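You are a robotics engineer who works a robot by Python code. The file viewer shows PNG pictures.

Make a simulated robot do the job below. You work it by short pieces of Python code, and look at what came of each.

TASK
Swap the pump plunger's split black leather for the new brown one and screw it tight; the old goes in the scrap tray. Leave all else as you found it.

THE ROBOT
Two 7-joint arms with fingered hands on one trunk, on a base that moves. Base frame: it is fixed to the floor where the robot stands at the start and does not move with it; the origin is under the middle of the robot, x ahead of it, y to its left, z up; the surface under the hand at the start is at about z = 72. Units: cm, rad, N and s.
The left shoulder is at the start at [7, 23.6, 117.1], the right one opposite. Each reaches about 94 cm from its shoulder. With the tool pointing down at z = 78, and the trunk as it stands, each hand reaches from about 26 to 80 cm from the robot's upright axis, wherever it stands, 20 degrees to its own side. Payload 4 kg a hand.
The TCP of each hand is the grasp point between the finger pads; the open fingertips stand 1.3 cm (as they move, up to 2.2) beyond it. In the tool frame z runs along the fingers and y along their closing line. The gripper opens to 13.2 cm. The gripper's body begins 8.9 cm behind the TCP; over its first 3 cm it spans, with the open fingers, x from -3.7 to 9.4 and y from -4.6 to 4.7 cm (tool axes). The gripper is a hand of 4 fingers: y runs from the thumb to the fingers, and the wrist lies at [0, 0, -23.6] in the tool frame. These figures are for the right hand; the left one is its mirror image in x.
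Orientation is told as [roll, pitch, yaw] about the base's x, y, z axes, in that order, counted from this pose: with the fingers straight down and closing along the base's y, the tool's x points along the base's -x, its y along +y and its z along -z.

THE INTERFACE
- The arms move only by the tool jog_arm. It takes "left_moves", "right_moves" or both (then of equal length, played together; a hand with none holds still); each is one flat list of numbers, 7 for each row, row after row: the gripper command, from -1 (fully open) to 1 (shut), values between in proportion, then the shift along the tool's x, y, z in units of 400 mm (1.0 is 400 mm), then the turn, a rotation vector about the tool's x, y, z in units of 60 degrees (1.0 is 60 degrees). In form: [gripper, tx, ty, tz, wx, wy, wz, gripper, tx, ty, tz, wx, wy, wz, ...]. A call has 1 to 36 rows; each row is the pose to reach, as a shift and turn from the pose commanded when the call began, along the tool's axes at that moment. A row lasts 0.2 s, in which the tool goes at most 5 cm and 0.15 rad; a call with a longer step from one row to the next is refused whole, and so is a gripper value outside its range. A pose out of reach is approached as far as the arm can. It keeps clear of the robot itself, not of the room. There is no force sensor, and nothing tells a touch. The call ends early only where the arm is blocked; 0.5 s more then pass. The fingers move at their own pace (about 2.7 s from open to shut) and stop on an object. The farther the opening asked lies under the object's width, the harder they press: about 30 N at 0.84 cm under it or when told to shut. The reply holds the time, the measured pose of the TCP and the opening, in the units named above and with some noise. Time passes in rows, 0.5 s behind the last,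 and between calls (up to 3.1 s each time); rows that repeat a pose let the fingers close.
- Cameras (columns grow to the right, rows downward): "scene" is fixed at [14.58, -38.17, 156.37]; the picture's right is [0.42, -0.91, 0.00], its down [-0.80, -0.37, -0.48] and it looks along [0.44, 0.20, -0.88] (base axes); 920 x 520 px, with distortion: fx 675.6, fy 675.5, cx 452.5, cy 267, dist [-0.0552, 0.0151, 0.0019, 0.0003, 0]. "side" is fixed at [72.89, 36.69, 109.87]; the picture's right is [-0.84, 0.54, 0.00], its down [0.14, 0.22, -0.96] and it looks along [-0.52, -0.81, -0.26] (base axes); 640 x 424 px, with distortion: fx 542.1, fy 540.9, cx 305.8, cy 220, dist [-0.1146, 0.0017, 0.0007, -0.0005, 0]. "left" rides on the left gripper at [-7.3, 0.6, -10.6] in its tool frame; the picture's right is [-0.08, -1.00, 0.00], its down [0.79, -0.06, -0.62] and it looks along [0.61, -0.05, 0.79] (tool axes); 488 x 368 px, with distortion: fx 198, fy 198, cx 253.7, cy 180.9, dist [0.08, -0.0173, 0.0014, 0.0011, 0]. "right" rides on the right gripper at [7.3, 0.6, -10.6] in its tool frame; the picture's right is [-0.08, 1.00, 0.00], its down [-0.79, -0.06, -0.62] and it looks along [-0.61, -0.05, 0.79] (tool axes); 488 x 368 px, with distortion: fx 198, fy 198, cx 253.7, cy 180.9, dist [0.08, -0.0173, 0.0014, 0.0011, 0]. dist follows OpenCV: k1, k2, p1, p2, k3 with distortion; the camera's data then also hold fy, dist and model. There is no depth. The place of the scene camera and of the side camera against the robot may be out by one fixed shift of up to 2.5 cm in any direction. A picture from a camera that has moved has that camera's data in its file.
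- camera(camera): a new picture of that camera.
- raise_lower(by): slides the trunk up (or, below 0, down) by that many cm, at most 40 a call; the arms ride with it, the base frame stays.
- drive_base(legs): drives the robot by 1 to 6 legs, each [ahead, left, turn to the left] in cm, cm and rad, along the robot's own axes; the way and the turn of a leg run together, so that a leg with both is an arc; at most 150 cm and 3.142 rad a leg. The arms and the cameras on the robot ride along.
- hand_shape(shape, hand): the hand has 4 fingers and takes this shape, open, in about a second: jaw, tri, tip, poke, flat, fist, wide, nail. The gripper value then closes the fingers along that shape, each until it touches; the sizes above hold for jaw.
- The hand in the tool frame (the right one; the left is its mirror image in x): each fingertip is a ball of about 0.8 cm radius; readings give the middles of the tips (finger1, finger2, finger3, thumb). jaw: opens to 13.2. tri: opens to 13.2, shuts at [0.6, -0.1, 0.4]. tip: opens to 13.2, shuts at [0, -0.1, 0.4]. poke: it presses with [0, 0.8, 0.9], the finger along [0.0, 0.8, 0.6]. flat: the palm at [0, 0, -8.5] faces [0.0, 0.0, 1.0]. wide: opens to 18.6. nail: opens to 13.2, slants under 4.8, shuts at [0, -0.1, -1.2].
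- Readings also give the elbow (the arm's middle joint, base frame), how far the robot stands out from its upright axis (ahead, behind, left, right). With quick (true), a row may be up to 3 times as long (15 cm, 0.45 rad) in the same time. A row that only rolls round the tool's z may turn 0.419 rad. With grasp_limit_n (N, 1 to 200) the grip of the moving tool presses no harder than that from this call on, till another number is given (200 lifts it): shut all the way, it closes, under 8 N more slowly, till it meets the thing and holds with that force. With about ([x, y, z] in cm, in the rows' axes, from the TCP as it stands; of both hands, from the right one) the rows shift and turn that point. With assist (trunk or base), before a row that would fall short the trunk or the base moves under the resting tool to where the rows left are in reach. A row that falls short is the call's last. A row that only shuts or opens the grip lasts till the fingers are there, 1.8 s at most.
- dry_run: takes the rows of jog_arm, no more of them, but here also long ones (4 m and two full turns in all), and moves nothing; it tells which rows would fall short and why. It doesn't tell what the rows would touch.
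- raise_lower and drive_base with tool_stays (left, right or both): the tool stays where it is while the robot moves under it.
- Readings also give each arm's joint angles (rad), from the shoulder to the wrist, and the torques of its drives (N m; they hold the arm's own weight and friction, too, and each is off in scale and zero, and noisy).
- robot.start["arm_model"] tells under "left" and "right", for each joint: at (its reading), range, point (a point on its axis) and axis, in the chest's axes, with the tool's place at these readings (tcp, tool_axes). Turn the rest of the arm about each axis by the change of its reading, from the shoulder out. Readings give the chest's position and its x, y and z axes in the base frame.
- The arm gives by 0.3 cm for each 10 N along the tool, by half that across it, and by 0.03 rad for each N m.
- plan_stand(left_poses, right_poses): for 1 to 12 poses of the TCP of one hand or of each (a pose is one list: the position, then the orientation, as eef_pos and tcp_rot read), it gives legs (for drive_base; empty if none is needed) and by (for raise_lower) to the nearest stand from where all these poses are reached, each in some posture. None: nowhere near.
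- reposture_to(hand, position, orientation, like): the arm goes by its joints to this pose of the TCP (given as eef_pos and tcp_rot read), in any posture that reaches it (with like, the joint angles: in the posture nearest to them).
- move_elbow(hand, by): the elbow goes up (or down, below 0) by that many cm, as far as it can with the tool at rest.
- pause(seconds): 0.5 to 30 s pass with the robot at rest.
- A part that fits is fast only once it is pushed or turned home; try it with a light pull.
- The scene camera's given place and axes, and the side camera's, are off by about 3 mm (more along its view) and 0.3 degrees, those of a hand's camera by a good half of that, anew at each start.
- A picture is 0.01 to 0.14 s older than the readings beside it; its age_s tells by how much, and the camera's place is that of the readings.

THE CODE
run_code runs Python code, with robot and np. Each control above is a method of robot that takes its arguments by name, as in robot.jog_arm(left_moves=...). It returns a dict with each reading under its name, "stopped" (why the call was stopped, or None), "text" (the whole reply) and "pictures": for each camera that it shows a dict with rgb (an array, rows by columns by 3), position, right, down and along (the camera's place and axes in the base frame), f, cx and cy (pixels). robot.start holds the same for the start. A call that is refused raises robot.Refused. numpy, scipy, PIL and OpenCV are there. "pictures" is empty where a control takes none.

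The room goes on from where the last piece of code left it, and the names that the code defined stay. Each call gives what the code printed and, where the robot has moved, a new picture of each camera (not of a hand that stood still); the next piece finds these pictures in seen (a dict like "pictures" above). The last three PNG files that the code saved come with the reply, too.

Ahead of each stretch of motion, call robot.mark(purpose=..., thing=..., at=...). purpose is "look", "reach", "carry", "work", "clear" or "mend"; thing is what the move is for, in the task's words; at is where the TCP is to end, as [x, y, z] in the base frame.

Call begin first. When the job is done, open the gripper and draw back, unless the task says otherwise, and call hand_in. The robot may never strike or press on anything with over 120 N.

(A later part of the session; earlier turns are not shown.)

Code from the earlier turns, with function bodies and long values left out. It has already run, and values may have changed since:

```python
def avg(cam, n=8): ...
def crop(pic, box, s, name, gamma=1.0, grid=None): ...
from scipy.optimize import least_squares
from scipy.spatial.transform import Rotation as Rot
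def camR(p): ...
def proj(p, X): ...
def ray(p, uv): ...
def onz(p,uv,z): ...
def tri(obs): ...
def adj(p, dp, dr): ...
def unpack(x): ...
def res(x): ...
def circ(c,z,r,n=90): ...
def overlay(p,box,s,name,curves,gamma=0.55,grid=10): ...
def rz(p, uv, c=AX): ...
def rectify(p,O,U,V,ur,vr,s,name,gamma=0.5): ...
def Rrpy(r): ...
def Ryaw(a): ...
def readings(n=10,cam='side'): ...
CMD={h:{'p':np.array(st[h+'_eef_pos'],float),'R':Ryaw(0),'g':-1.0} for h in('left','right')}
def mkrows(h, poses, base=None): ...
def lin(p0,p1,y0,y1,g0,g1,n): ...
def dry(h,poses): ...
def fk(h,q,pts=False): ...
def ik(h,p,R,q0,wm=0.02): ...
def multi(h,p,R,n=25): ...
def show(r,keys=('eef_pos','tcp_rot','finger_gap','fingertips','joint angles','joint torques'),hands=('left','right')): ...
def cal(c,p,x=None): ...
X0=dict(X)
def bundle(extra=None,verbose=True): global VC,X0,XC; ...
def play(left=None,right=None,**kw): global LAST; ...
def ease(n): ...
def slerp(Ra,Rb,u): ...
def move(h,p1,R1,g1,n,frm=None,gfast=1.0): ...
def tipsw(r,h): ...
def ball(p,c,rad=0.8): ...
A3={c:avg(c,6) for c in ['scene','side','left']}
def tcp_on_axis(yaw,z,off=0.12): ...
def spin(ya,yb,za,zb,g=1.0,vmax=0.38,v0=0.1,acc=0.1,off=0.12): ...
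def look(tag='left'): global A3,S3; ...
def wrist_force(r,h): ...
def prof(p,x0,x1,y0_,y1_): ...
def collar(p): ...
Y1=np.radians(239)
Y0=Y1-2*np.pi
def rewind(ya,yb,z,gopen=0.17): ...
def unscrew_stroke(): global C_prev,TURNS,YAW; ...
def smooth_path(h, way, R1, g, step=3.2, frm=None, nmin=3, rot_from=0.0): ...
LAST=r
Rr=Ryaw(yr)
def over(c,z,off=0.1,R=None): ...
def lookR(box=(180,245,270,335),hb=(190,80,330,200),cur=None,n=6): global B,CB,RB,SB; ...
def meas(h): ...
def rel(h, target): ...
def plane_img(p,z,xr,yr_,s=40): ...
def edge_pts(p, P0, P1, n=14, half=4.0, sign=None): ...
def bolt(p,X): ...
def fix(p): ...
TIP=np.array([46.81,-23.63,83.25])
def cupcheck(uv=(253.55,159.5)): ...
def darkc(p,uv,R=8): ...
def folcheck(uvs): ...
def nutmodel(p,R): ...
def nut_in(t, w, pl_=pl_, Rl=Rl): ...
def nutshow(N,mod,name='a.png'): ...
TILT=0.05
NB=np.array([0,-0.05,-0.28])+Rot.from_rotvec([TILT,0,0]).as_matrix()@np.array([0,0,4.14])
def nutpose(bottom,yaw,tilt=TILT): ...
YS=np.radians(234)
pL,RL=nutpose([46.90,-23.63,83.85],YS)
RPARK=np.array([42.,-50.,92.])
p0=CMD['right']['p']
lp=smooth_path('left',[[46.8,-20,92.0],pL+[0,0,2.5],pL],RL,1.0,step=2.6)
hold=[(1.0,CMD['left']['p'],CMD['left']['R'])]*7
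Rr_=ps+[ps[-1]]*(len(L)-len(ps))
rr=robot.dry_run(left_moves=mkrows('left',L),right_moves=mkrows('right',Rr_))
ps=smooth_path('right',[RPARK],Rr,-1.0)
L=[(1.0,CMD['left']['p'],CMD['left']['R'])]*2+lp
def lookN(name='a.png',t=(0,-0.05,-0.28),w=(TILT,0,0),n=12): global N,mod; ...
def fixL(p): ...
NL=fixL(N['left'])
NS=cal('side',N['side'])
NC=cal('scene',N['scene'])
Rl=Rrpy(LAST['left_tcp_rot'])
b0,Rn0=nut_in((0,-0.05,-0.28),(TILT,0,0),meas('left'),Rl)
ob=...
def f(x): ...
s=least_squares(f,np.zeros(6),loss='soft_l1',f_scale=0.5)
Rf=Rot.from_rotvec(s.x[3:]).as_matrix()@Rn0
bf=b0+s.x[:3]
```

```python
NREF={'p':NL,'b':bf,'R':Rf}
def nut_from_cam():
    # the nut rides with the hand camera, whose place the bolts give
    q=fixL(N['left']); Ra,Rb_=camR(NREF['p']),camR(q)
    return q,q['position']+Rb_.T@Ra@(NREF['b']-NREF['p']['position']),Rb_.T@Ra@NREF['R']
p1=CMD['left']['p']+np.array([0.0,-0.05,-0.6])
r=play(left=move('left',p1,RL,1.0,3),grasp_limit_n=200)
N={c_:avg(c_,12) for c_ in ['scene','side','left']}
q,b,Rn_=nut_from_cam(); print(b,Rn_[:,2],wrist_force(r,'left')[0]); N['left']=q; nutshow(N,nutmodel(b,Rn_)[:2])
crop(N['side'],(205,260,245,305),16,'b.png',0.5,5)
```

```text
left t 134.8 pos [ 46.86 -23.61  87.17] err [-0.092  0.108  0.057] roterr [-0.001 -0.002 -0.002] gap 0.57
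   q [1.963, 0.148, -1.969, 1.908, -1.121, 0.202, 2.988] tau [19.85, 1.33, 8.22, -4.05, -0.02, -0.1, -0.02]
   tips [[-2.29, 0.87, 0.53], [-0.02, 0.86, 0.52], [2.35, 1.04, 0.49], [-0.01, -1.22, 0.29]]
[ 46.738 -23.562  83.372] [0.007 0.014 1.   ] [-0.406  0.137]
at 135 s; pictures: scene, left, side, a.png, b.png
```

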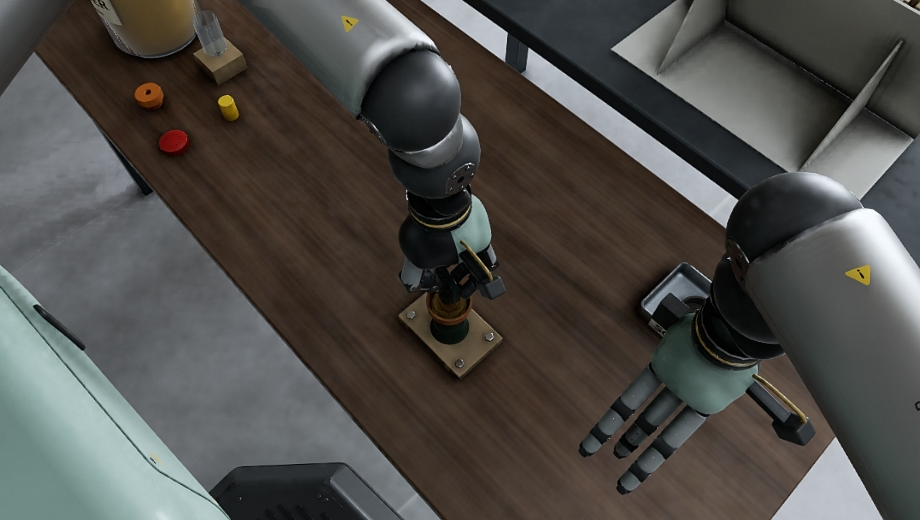

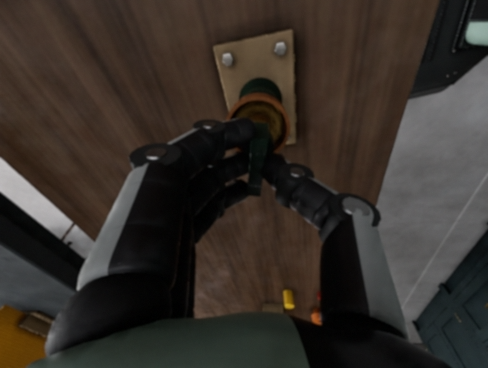

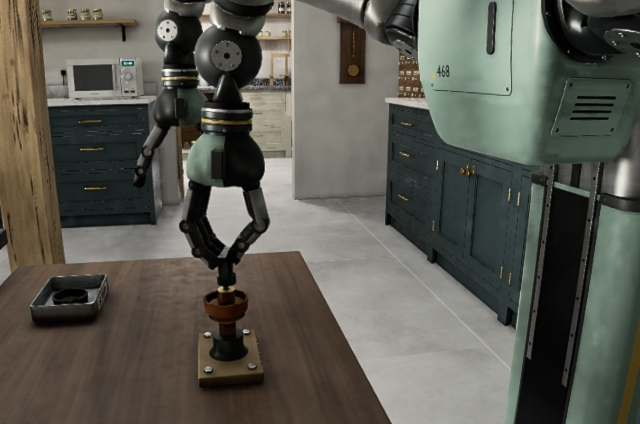

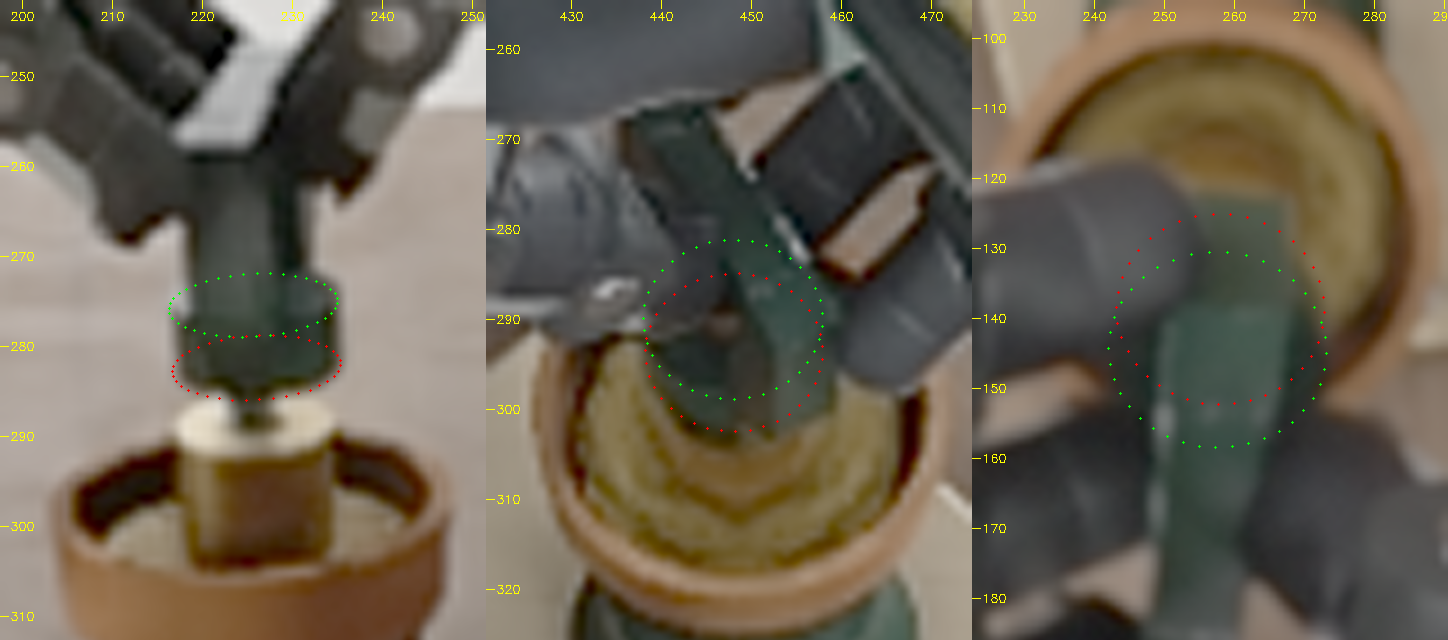

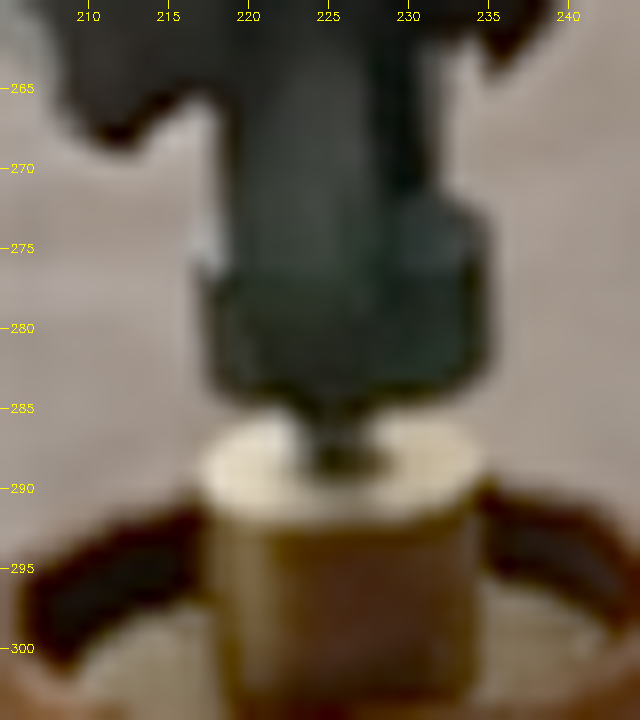

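```python
pc=CMD['left']['p']
ps=[(1.0,pc+[0.13,-0.05,0.0],RL),(1.0,pc+[0.15,-0.06,-0.15],RL),(1.0,pc+[0.15,-0.06,-0.33],RL),(1.0,pc+[0.15,-0.06,-0.45],RL)]
r=play(left=ps)
N={c_:avg(c_,12) for c_ in ['scene','side','left']}
q,b,Rn_=nut_from_cam(); print(b,Rn_[:,2],wrist_force(r,'left')[0]); N['left']=q; nutshow(N,nutmodel(b,Rn_)[:2])
crop(N['side'],(205,260,245,305),16,'b.png',0.5,5)
```

```text
left t 135.8 pos [ 46.93 -23.74  86.92] err [-0.172  0.038  0.257] roterr [-0.003 -0.002 -0.001] gap 0.57
   q [1.957, 0.147, -1.972, 1.901, -1.117, 0.195, 2.983] tau [18.95, 1.96, 7.62, -2.48, -0.48, 0.08, 0.0]
   tips [[-2.29, 0.87, 0.53], [-0.02, 0.86, 0.52], [2.35, 1.04, 0.49], [-0.01, -1.22, 0.29]]
[ 46.817 -23.694  83.067] [0.006 0.017 1.   ] [-0.399 -1.533]
at 136 s; pictures: scene, left, side, a.png, b.png
```

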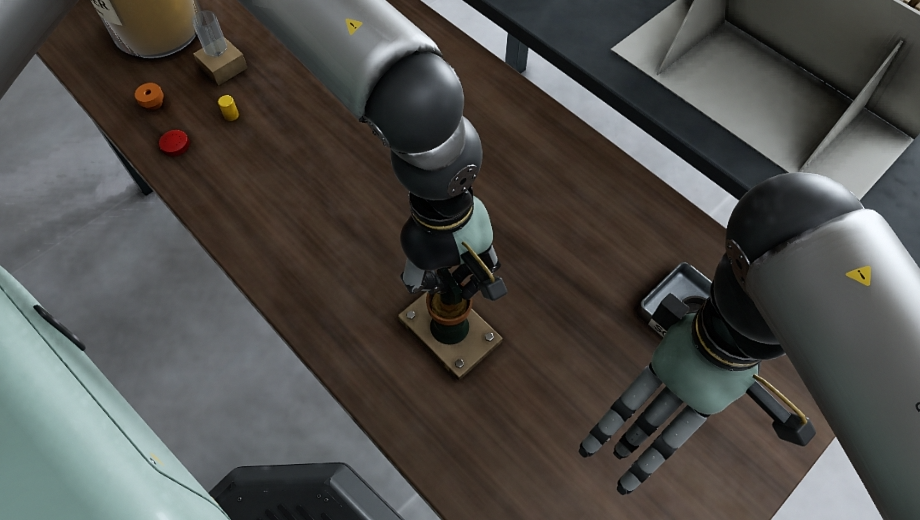

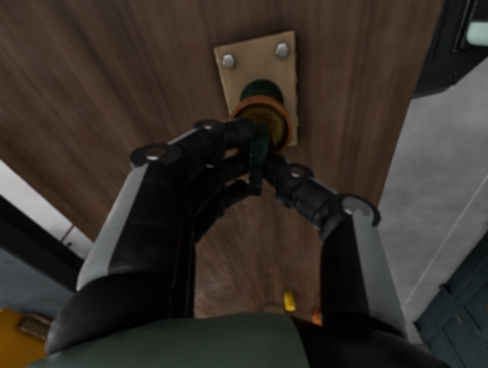

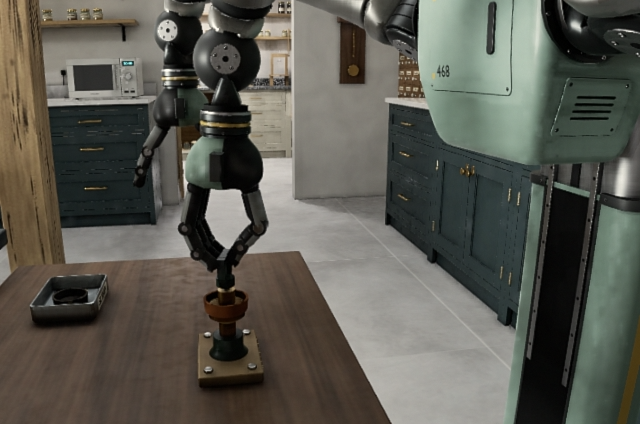

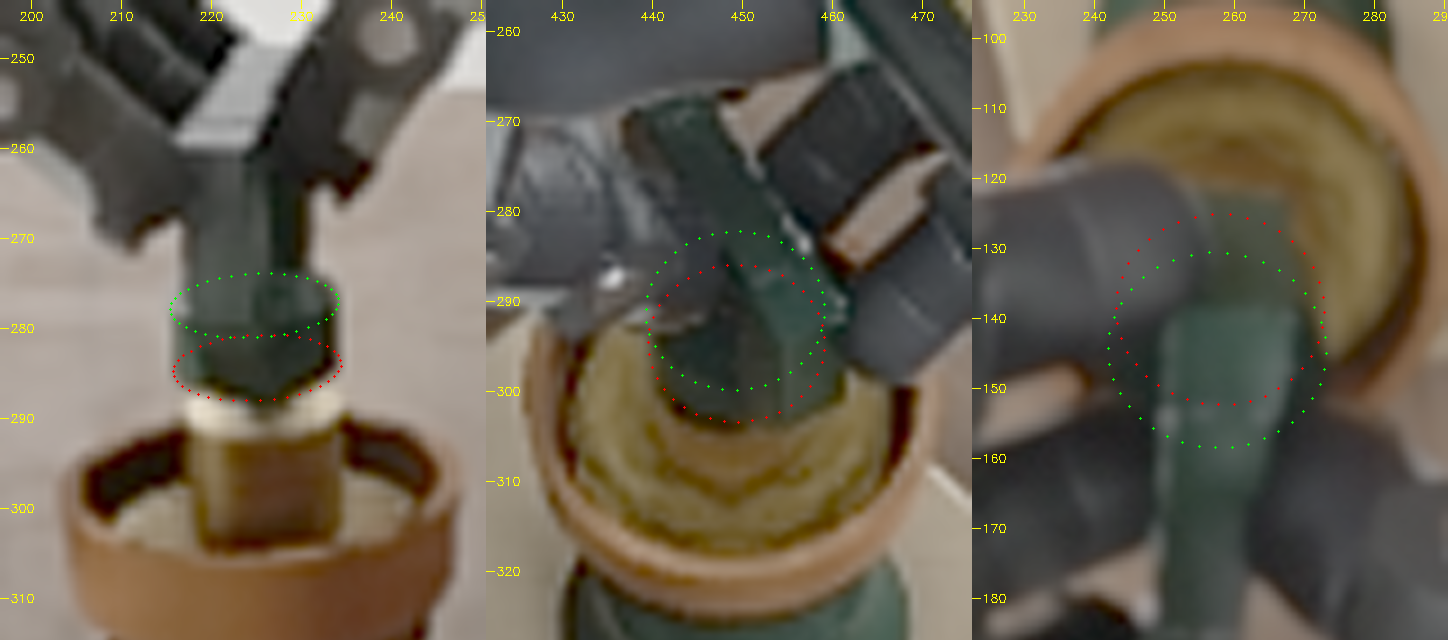

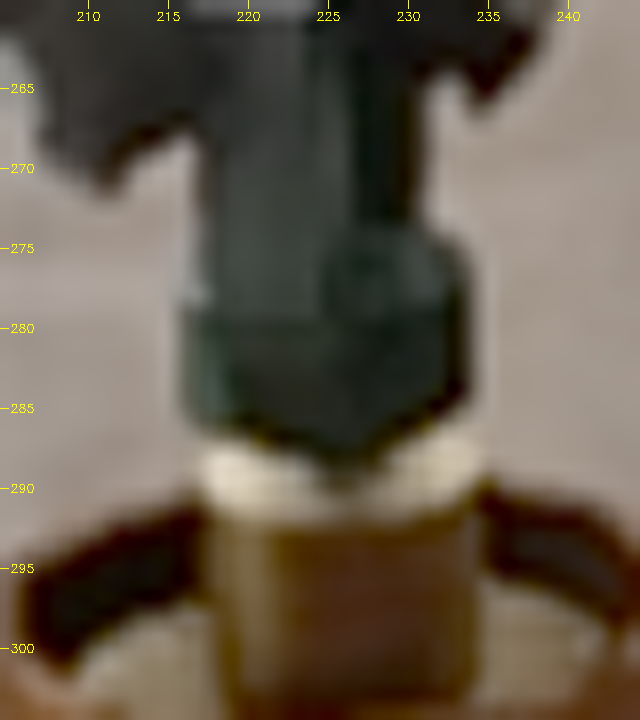

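```python
robot.mark(purpose='work',thing='wing nut on the pump plunger (screw tight)',at=[46.95,-23.65,86.3])
AX=np.array([46.95,-23.66])
bc=CMD['left']['p']+RL@NB; z0=CMD['left']['p'][2]; print(bc,z0)
steps=np.array([0.06,0.1]+[0.135]*10); yy=YS-np.cumsum(steps); ps=[]
for k,y in enumerate(yy):
    u=np.clip((k-3)/8,0,1); dz=-0.125*(YS-y)/(2*np.pi)
    pa,_=nutpose(bc+[0,0,dz],y); pb=tcp_on_axis(y,z0+dz)
    ps.append((1.0,pa*(1-u)+pb*u,Ryaw(y)@Rot.from_rotvec([-TILT*(1-u),0,0]).as_matrix()))
ps+=spin(yy[-1],Y0,ps[-1][1][2],z0-0.11,v0=0.22,acc=0.08)
print(len(ps))
r=play(left=ps); print(wrist_force(r,'left')[0])
look(); c1=collar(A3['side']); print('collar',c1,'turns from tight',(282.82-c1)*0.135/0.125)
```

```text
[ 47.05 -23.74  82.8 ] 86.66284888555295
26
left t 141.6 pos [ 47.   -23.73  86.79] err [-0.053 -0.008  0.237] roterr [-0.008 -0.001 -0.002] gap 0.6
   q [2.306, -0.099, -2.41, 1.918, -0.51, 0.428, -3.018] tau [18.86, 4.31, 2.37, -3.46, -1.06, 0.94, -0.08]
   tips [[-2.29, 0.87, 0.53], [-0.02, 0.86, 0.52], [2.27, 0.92, 0.41], [-0.01, -1.22, 0.29]]
[ 0.884 -5.299]
collar 280.06077844311375 turns from tight 2.9799592814371456
at 142 s; pictures: scene, left, side, a.png
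```

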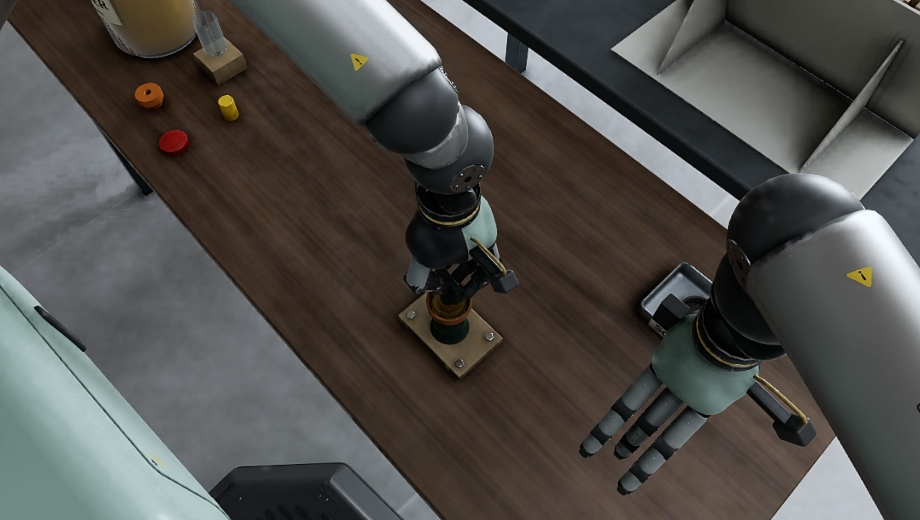

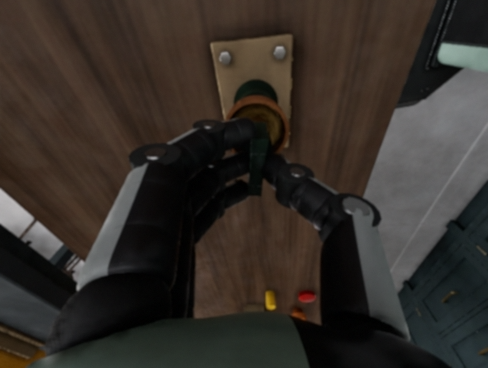

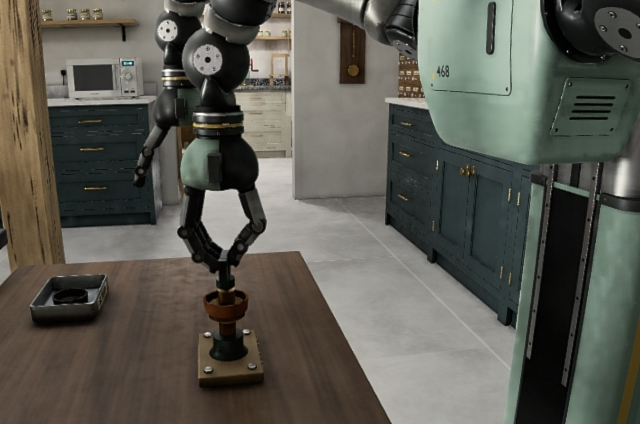

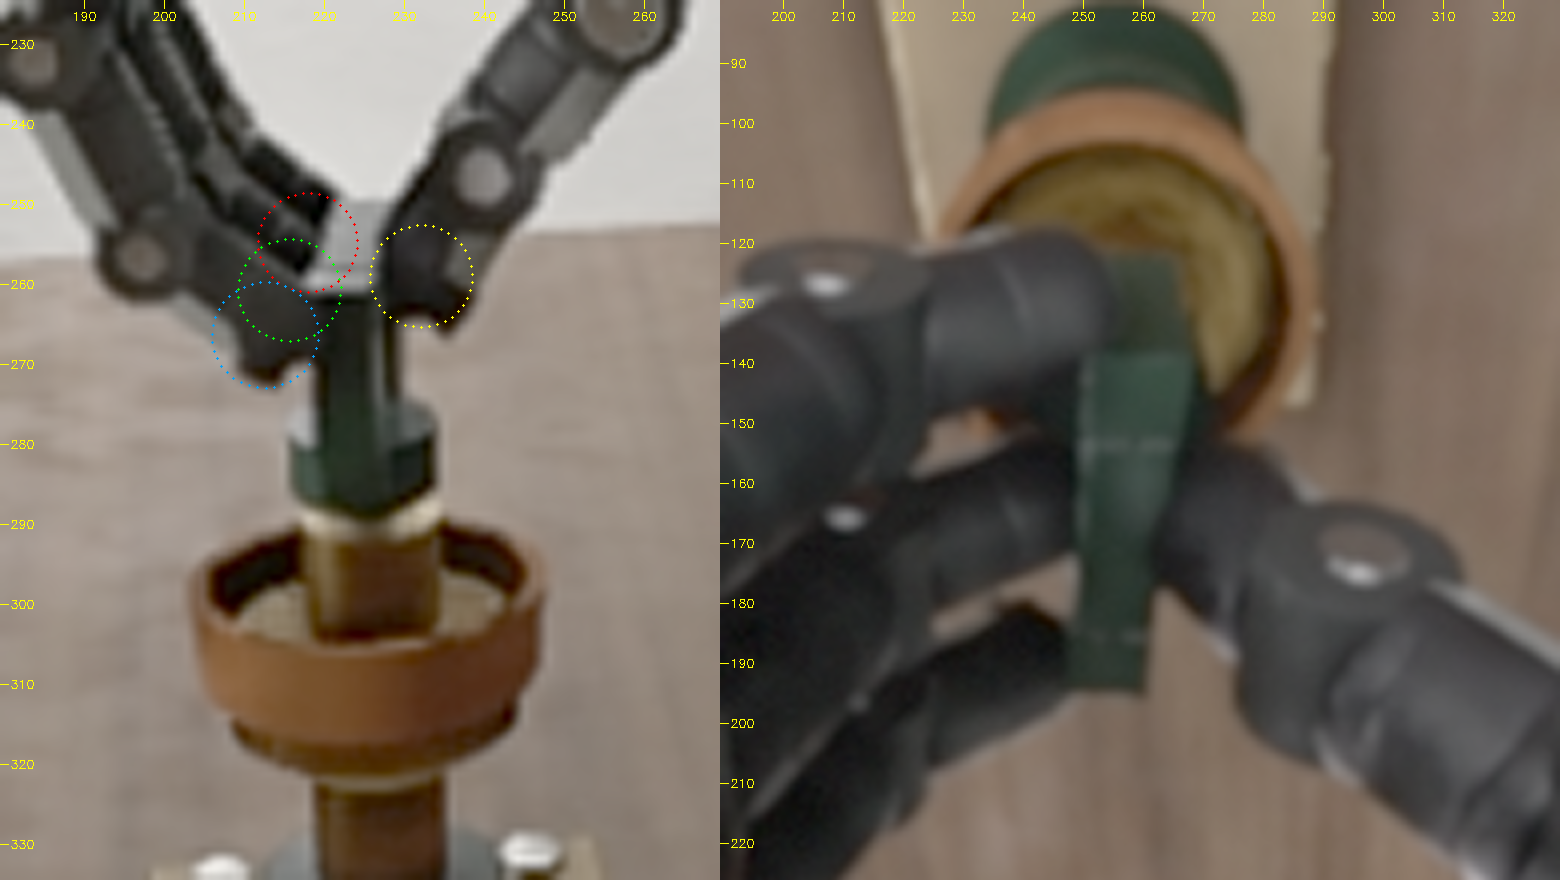

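```python
pc=CMD['left']['p']; Rc=CMD['left']['R']
r=play(left=[(1.0,pc+[0,0,0.3],Rc),(1.0,pc+[0,0,0.55],Rc)])
c2=collar(avg('side',8)); print('collar',c1,c2,'rise',(c1-c2)*0.135)
```

```text
left t 142.3 pos [ 46.9  -23.81  86.75] err [-0.153 -0.088 -0.353] roterr [-0.005  0.001 -0.003] gap 0.59
   q [2.32, -0.108, -2.421, 1.92, -0.489, 0.438, -3.009] tau [21.51, 6.14, 3.23, -7.04, -1.14, 0.83, -0.13]
   tips [[-2.29, 0.87, 0.53], [-0.03, 0.86, 0.64], [2.27, 0.92, 0.41], [-0.01, -1.22, 0.29]]
collar 280.06077844311375 280.06016597510376 rise 8.26831813486706e-05
at 142 s; pictures: scene, side
```

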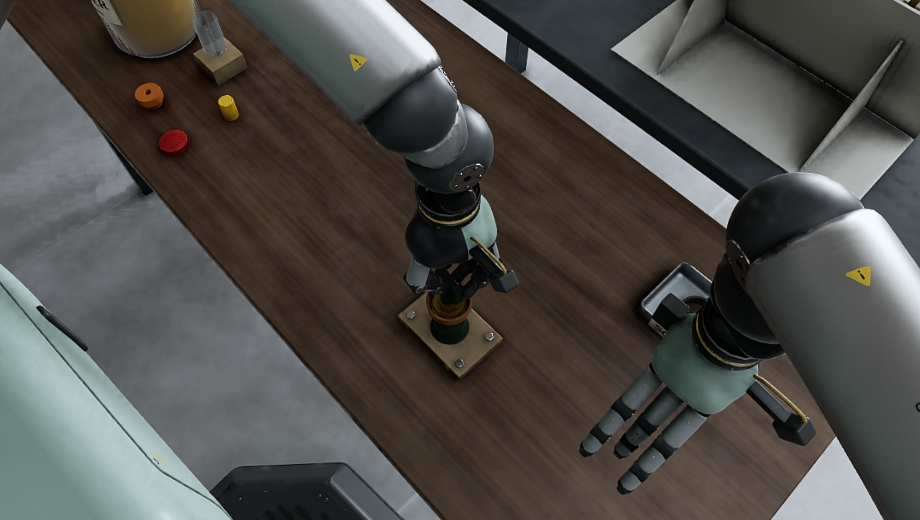

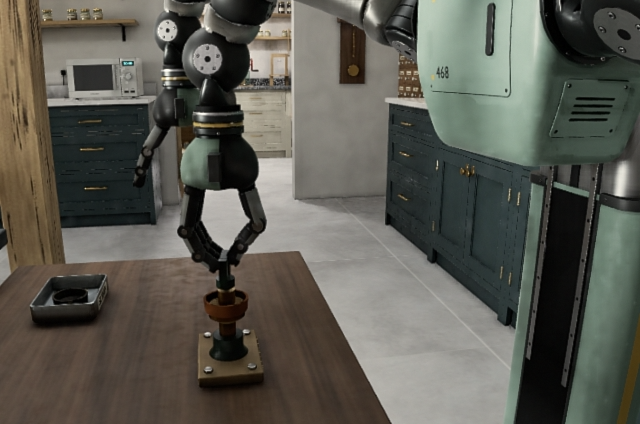

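```python
T=2.975; AX=np.array([46.94,-23.68])
for k in range(2):
    zc=86.36+0.125*T
    r=play(left=rewind(Y0,Y1,zc))
    assert not r['stopped'] and 0.4<r['left_finger_gap']<1.2
    r=play(left=spin(Y1,Y0,zc,zc-0.125,v0=0.15,acc=0.12)); T-=1
    print(wrist_force(r,'left')[0]); look(); c=collar(A3['side']); est=(282.82-c)*0.135/0.125
    print('expected',T,'seen',est)
    if r['stopped'] or abs(est-T)>0.3 or abs(r['left_joint torques'][6])>0.25: break
```

```text
left t 150.1 pos [ 47.07 -23.68  86.71] err [ 0.027  0.062 -0.022] roterr [-0.001  0.002 -0.   ] gap 0.61
   q [1.857, 0.164, -1.864, 1.834, -1.258, 0.204, 2.997] tau [20.04, 1.03, 9.03, -0.88, 0.07, 0.83, -0.07]
   tips [[-2.25, 0.93, 0.54], [0.02, 1.06, 0.42], [2.3, 1.0, 0.41], [-0.01, -1.22, 0.29]]
left t 154.6 pos [ 47.07 -23.74  86.5 ] err [ 0.027  0.002 -0.107] roterr [-0.005 -0.002 -0.001] gap 0.6
   q [2.314, -0.113, -2.424, 1.916, -0.489, 0.433, -3.004] tau [17.01, 3.27, 5.22, -3.93, 0.5, 0.91, 0.01]
   tips [[-2.3, 0.9, 0.47], [0.04, 0.85, 0.46], [2.35, 0.88, 0.55], [-0.01, -1.22, 0.29]]
[ 4.069 -1.082]
expected 1.975 seen 1.990469305451852
left t 162.2 pos [ 46.93 -23.75  86.56] err [-0.113 -0.008 -0.047] roterr [-0.004 -0.003  0.004] gap 0.55
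   q [1.873, 0.159, -1.887, 1.838, -1.234, 0.213, 3.009] tau [20.2, 1.48, 8.68, -1.82, 0.11, 0.4, 0.02]
   tips [[-2.3, 0.9, 0.47], [0.04, 0.85, 0.46], [2.35, 0.88, 0.55], [-0.01, -1.22, 0.29]]
left t 166.5 pos [ 47.01 -23.77  86.48] err [-0.033 -0.028 -0.002] roterr [-0.005 -0.003 -0.009] gap 0.5
   q [2.311, -0.112, -2.423, 1.918, -0.49, 0.426, -3.012] tau [19.61, 4.91, 5.27, -4.89, -0.22, 0.93, 0.03]
   tips [[-2.28, 0.95, 0.63], [-0.01, 0.87, 0.63], [2.35, 0.88, 0.55], [-0.01, -1.22, 0.29]]
[ 2.596 -3.05 ]
expected 0.9750000000000001 seen 1.1337835811247283
at 166 s; pictures: scene, left, side, a.png
```

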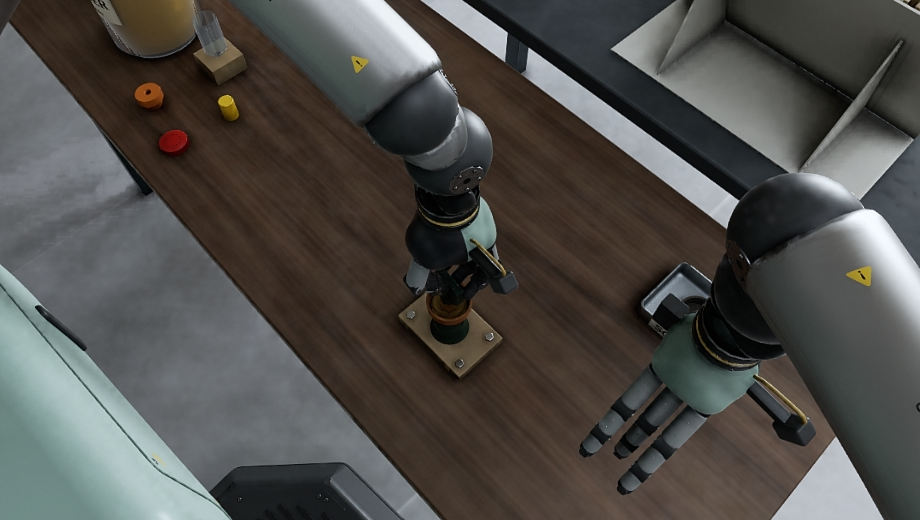

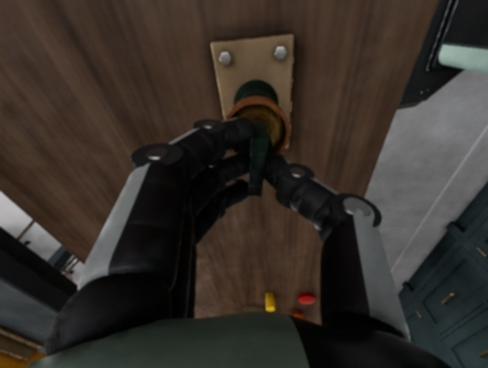

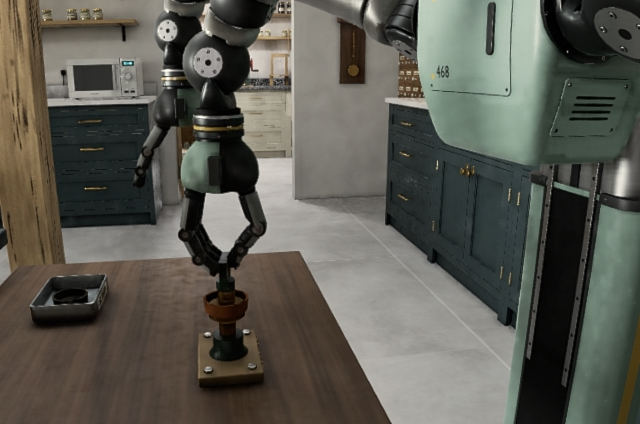

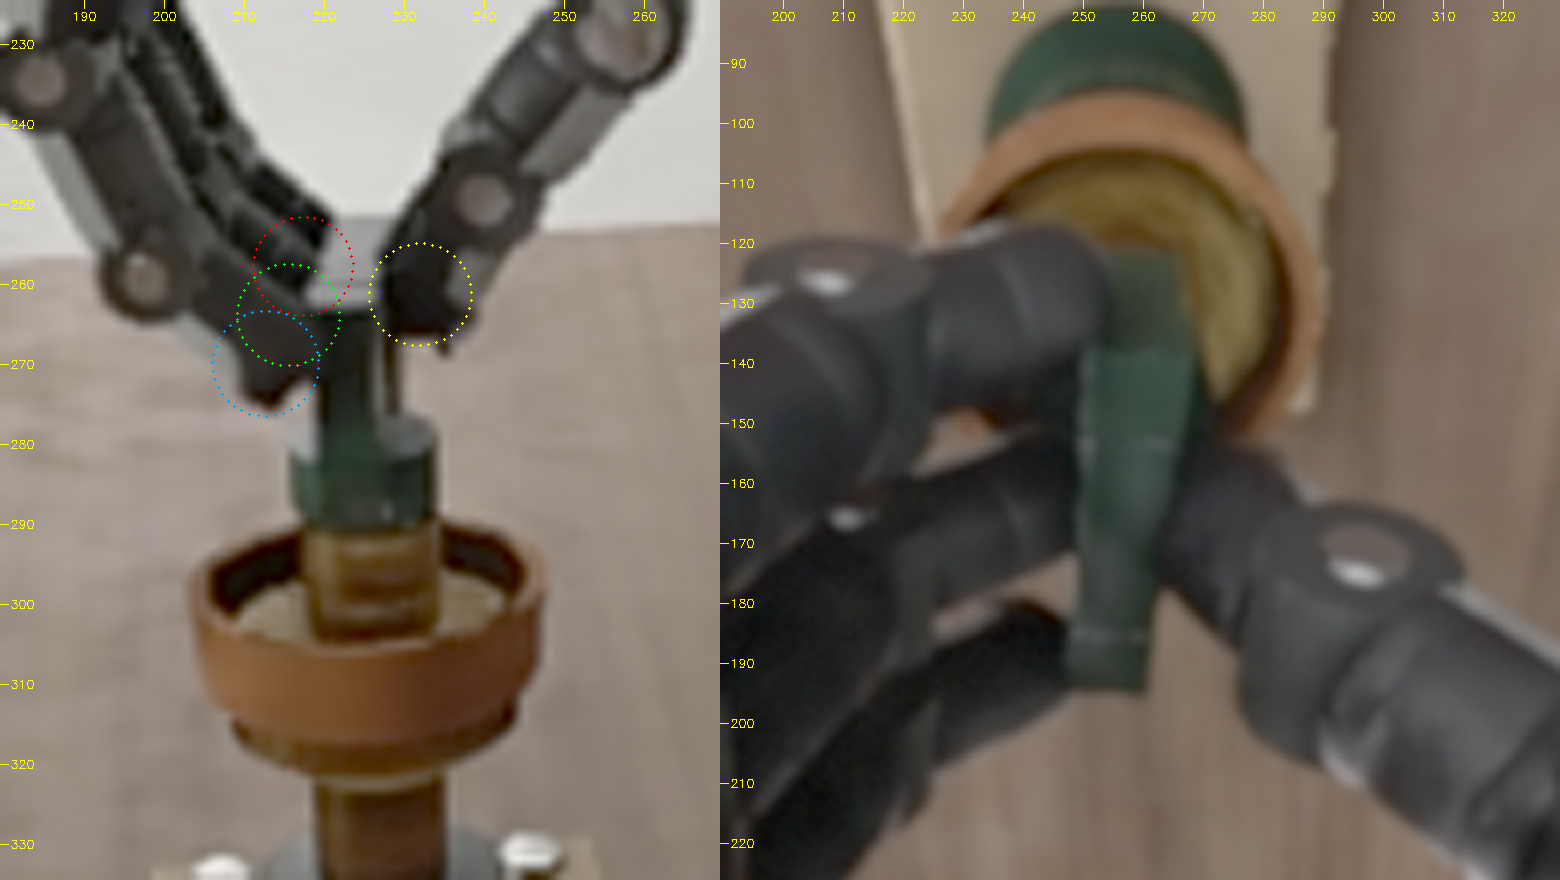

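```python
zc=86.36+0.125*T
r=play(left=rewind(Y0,Y1,zc))
assert not r['stopped'] and 0.4<r['left_finger_gap']<1.2
W0=avg('left',6)
YAW=np.radians(-35)
r=play(left=spin(Y1,YAW,zc,zc-0.095,v0=0.15,acc=0.12))
look(); print(wrist_force(r,'left')[0])
```

```text
left t 175.0 pos [ 46.96 -23.63  86.63] err [-0.083  0.112  0.148] roterr [-0.002  0.004 -0.002] gap 0.76
   q [1.871, 0.159, -1.888, 1.834, -1.232, 0.216, 3.0] tau [21.86, 1.36, 10.64, -4.98, 0.71, -0.76, -0.14]
   tips [[-2.3, 1.03, 0.54], [0.0, 0.98, 0.48], [2.33, 0.99, 0.57], [-0.01, -1.05, 0.37]]
left t 178.5 pos [ 46.92 -23.67  86.42] err [-0.089 -0.088  0.033] roterr [-0.004 -0.002 -0.001] gap 0.76
   q [2.19, -0.003, -2.271, 1.901, -0.733, 0.382, -1.602] tau [18.7, 3.62, 5.6, -3.5, -0.06, 0.5, 0.06]
   tips [[-2.3, 1.03, 0.54], [0.03, 0.91, 0.45], [2.3, 0.95, 0.31], [-0.01, -1.05, 0.37]]
[ 1.657 -1.329]
at 178 s; pictures: scene, left, side, a.png
```

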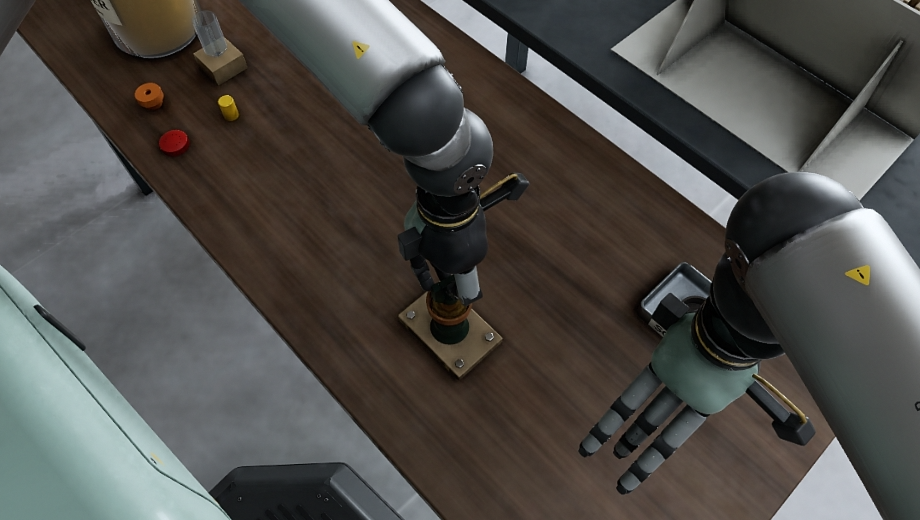

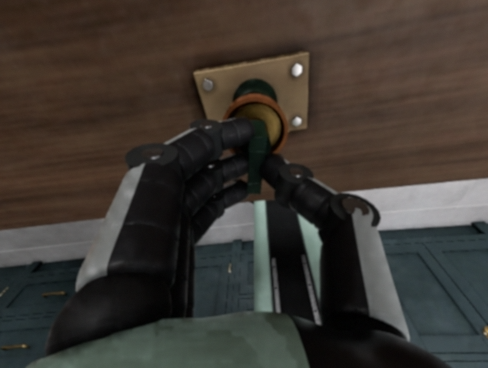

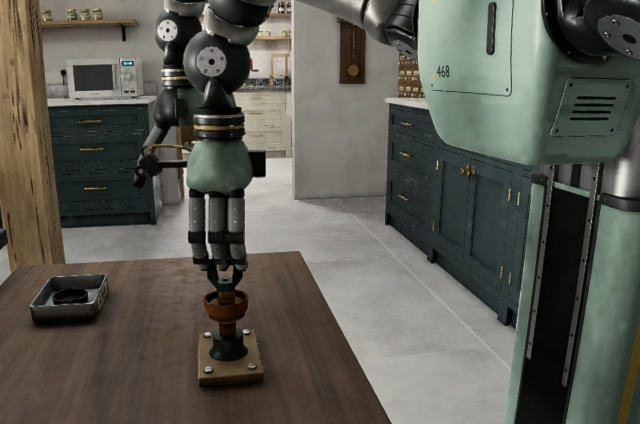

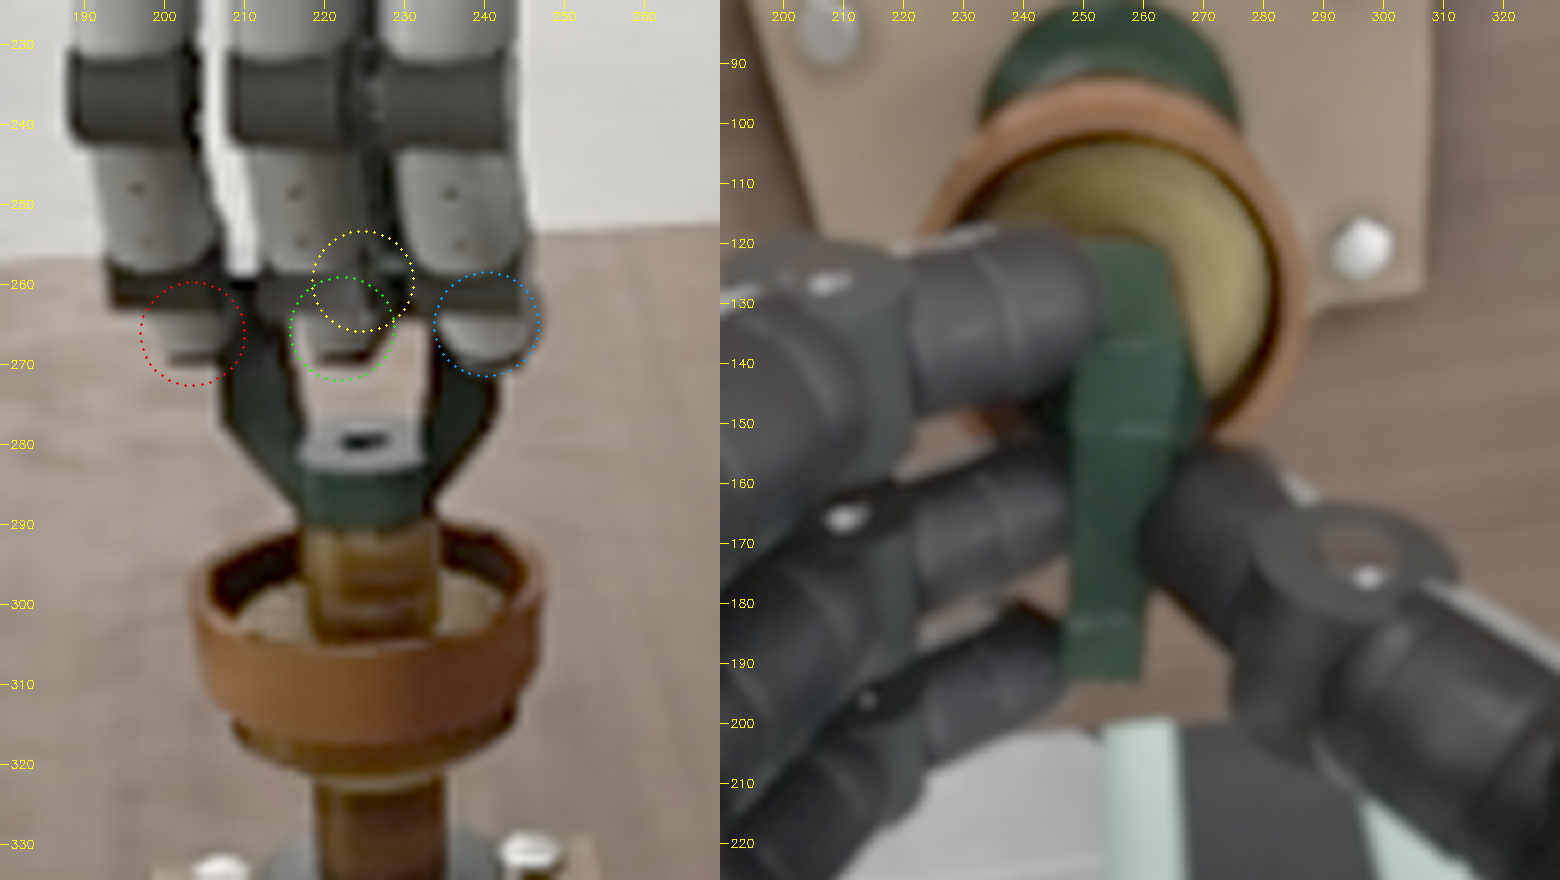

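```python
def wing_lag(p):
    # direction of the wing's top in the hand picture, by the green pixels of two bands
    rgb=p['rgb']; m=np.clip((rgb[...,1]-rgb[...,0])/(rgb.sum(2)+1)*20-0.5,0,1); xs=np.arange(235,285)
    c=[(m[a:b,235:285].sum(0)*xs).sum()/m[a:b,235:285].sum() for a,b in((122,126),(185,191))]
    return np.round(c,2)
print(wing_lag(W0),wing_lag(A3['left']))
for yd in(-80,-105,-121):
    y=np.radians(yd); z=CMD['left']['p'][2]
    r=play(left=spin(YAW,y,z,z-0.125*(YAW-y)/6.283,v0=0.1,acc=0.08,vmax=0.2)); YAW=y
    print('yaw',yd,'J7',r['left_joint torques'][6],wing_lag(avg('left',5)))
    if r['stopped'] or abs(r['left_joint torques'][6])>0.3: break
look()
```

```text
[258.34 249.98] [257.77 252.1 ]
left t 179.8 pos [ 46.94 -23.68  86.4 ] err [-0.118 -0.021  0.029] roterr [-0.002 -0.003  0.004] gap 0.76
   q [2.194, -0.009, -2.274, 1.899, -0.731, 0.384, -2.379] tau [19.28, 4.36, 5.92, -5.25, 0.26, -0.15, -0.14]
   tips [[-2.3, 1.03, 0.54], [0.03, 0.91, 0.45], [2.3, 0.95, 0.31], [-0.01, -1.05, 0.37]]
yaw -80 J7 -0.14 [257.88 251.64]
left t 180.9 pos [ 46.95 -23.69  86.4 ] err [-0.106  0.021  0.037] roterr [ 0.004 -0.005  0.007] gap 0.76
   q [2.234, -0.045, -2.323, 1.901, -0.656, 0.407, -2.784] tau [19.54, 3.52, 5.47, -6.31, 0.27, -0.52, -0.04]
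   tips [[-2.3, 1.03, 0.54], [0.03, 0.91, 0.45], [2.3, 0.95, 0.31], [-0.01, -1.05, 0.37]]
yaw -105 J7 -0.04 [257.78 251.1 ]
left t 181.9 pos [ 46.95 -23.71  86.39] err [-0.093  0.032  0.033] roterr [ 0.002  0.001 -0.   ] gap 0.76
   q [2.302, -0.108, -2.414, 1.909, -0.508, 0.438, -3.014] tau [18.45, 4.82, 5.39, -7.77, 1.02, -0.85, -0.07]
   tips [[-2.3, 1.03, 0.54], [0.03, 0.91, 0.45], [2.3, 0.95, 0.31], [-0.01, -1.05, 0.37]]
yaw -121 J7 -0.07 [258.08 251.48]
at 182 s; pictures: scene, left, side, a.png
```

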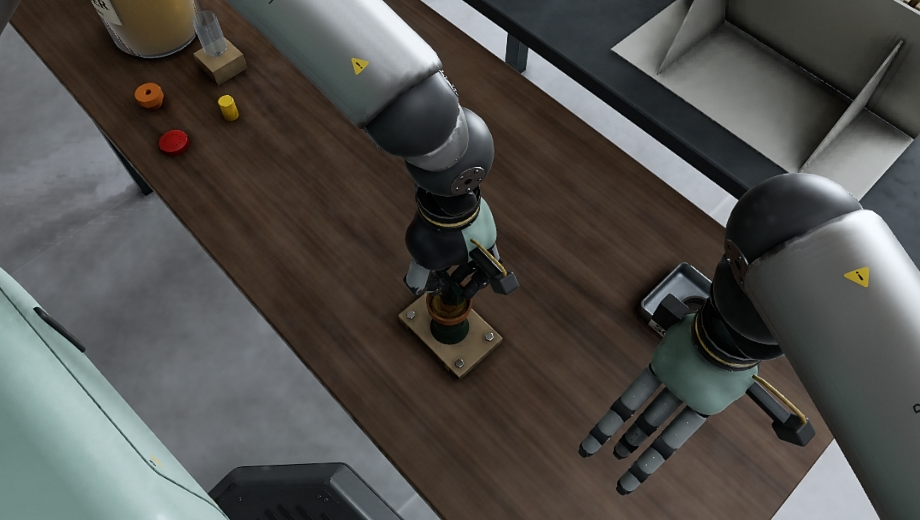

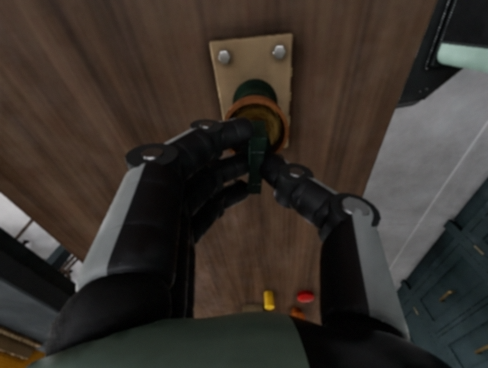

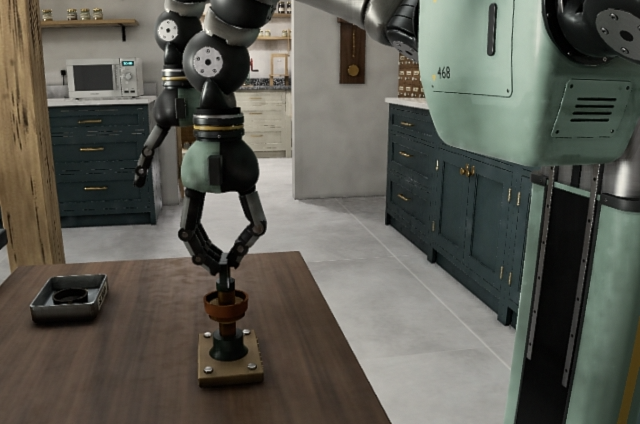

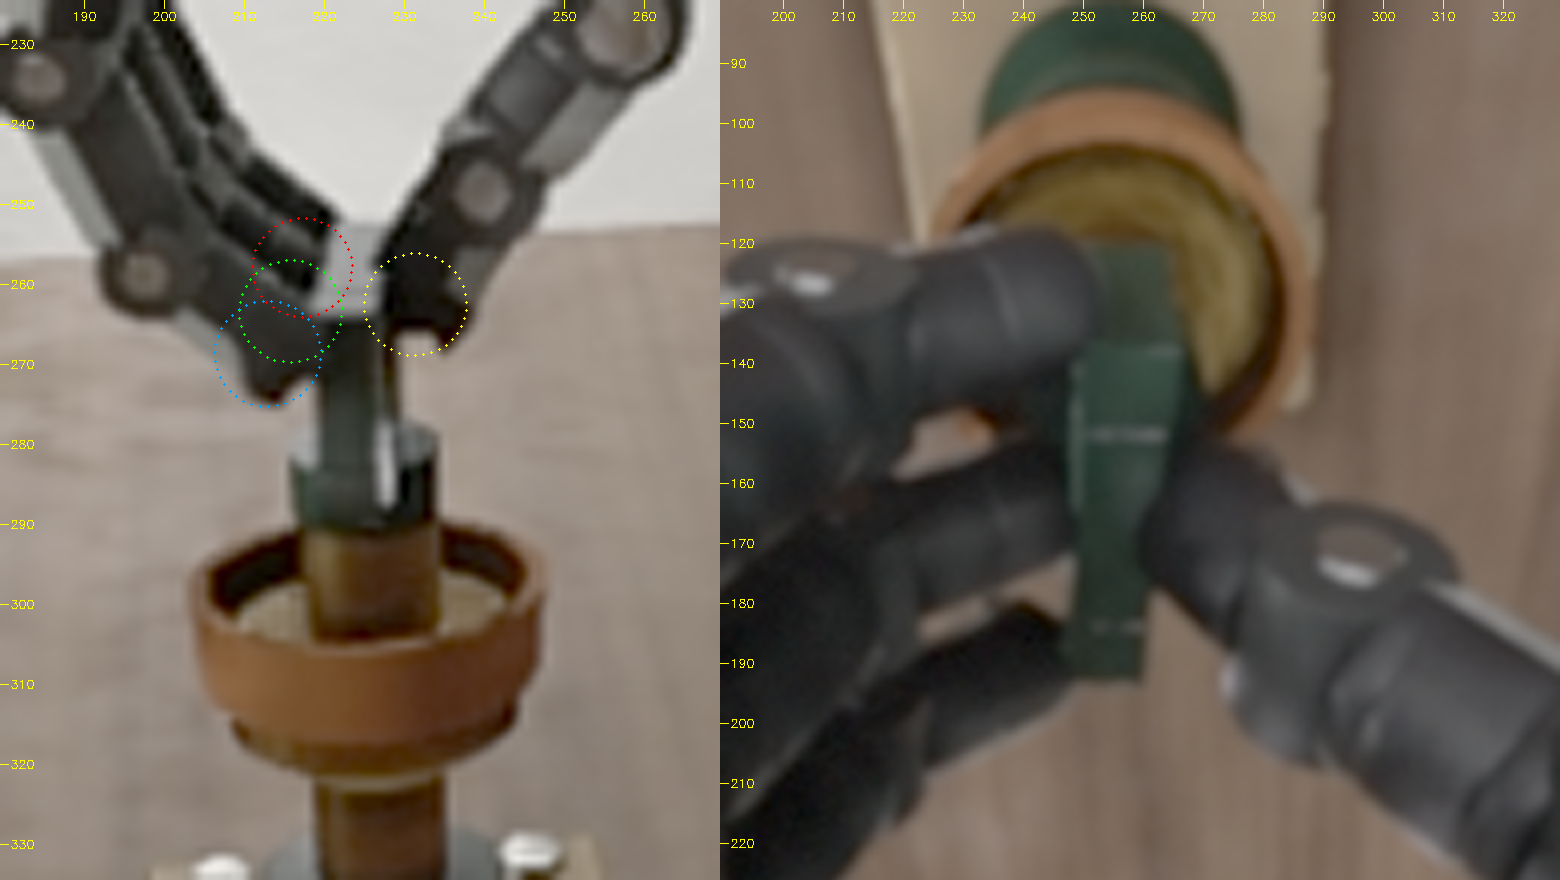

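```python
print(collar(A3['side']))
YAW=np.radians(59); zc=86.33
r=play(left=rewind(Y0,YAW,zc))
assert not r['stopped'] and 0.4<r['left_finger_gap']<1.2
w0=wing_lag(avg('left',5)); print(w0)
for k in range(6):
    y=YAW-np.radians(25); z=CMD['left']['p'][2]
    r=play(left=spin(YAW,y,z,z-0.008,v0=0.1,acc=0.08,vmax=0.2)); YAW=y
    w=wing_lag(avg('left',5)); print('yaw',np.degrees(YAW),'J7',r['left_joint torques'][6],w)
    tp=np.array(r['left_fingertips'])
    if r['stopped'] or abs(r['left_joint torques'][6])>0.2 or abs(tp[0,1]-tp[2,1])>0.35: break
look(); print(collar(A3['side']))
```

```text
282.6637226469813
left t 188.0 pos [ 46.67 -23.61  86.58] err [-0.167  0.008  0.25 ] roterr [-0.001  0.002  0.003] gap 0.34
   q [1.957, 0.131, -1.986, 1.862, -1.115, 0.262, -0.093] tau [19.23, 0.91, 8.36, -4.74, 0.03, -0.29, -0.08]
   tips [[-2.24, 0.81, 0.63], [0.07, 0.77, 0.53], [2.3, 0.82, 0.54], [-0.01, -1.42, 0.38]]
Traceback (most recent call last):
  File "code60", line 5, in <module>
    assert not r['stopped'] and 0.4<r['left_finger_gap']<1.2
           ^^^^^^^^^^^^^^^^^^^^^^^^^^^^^^^^^^^^^^^^^^^^^^^^^
AssertionError
at 188 s; pictures: scene, left, side
```

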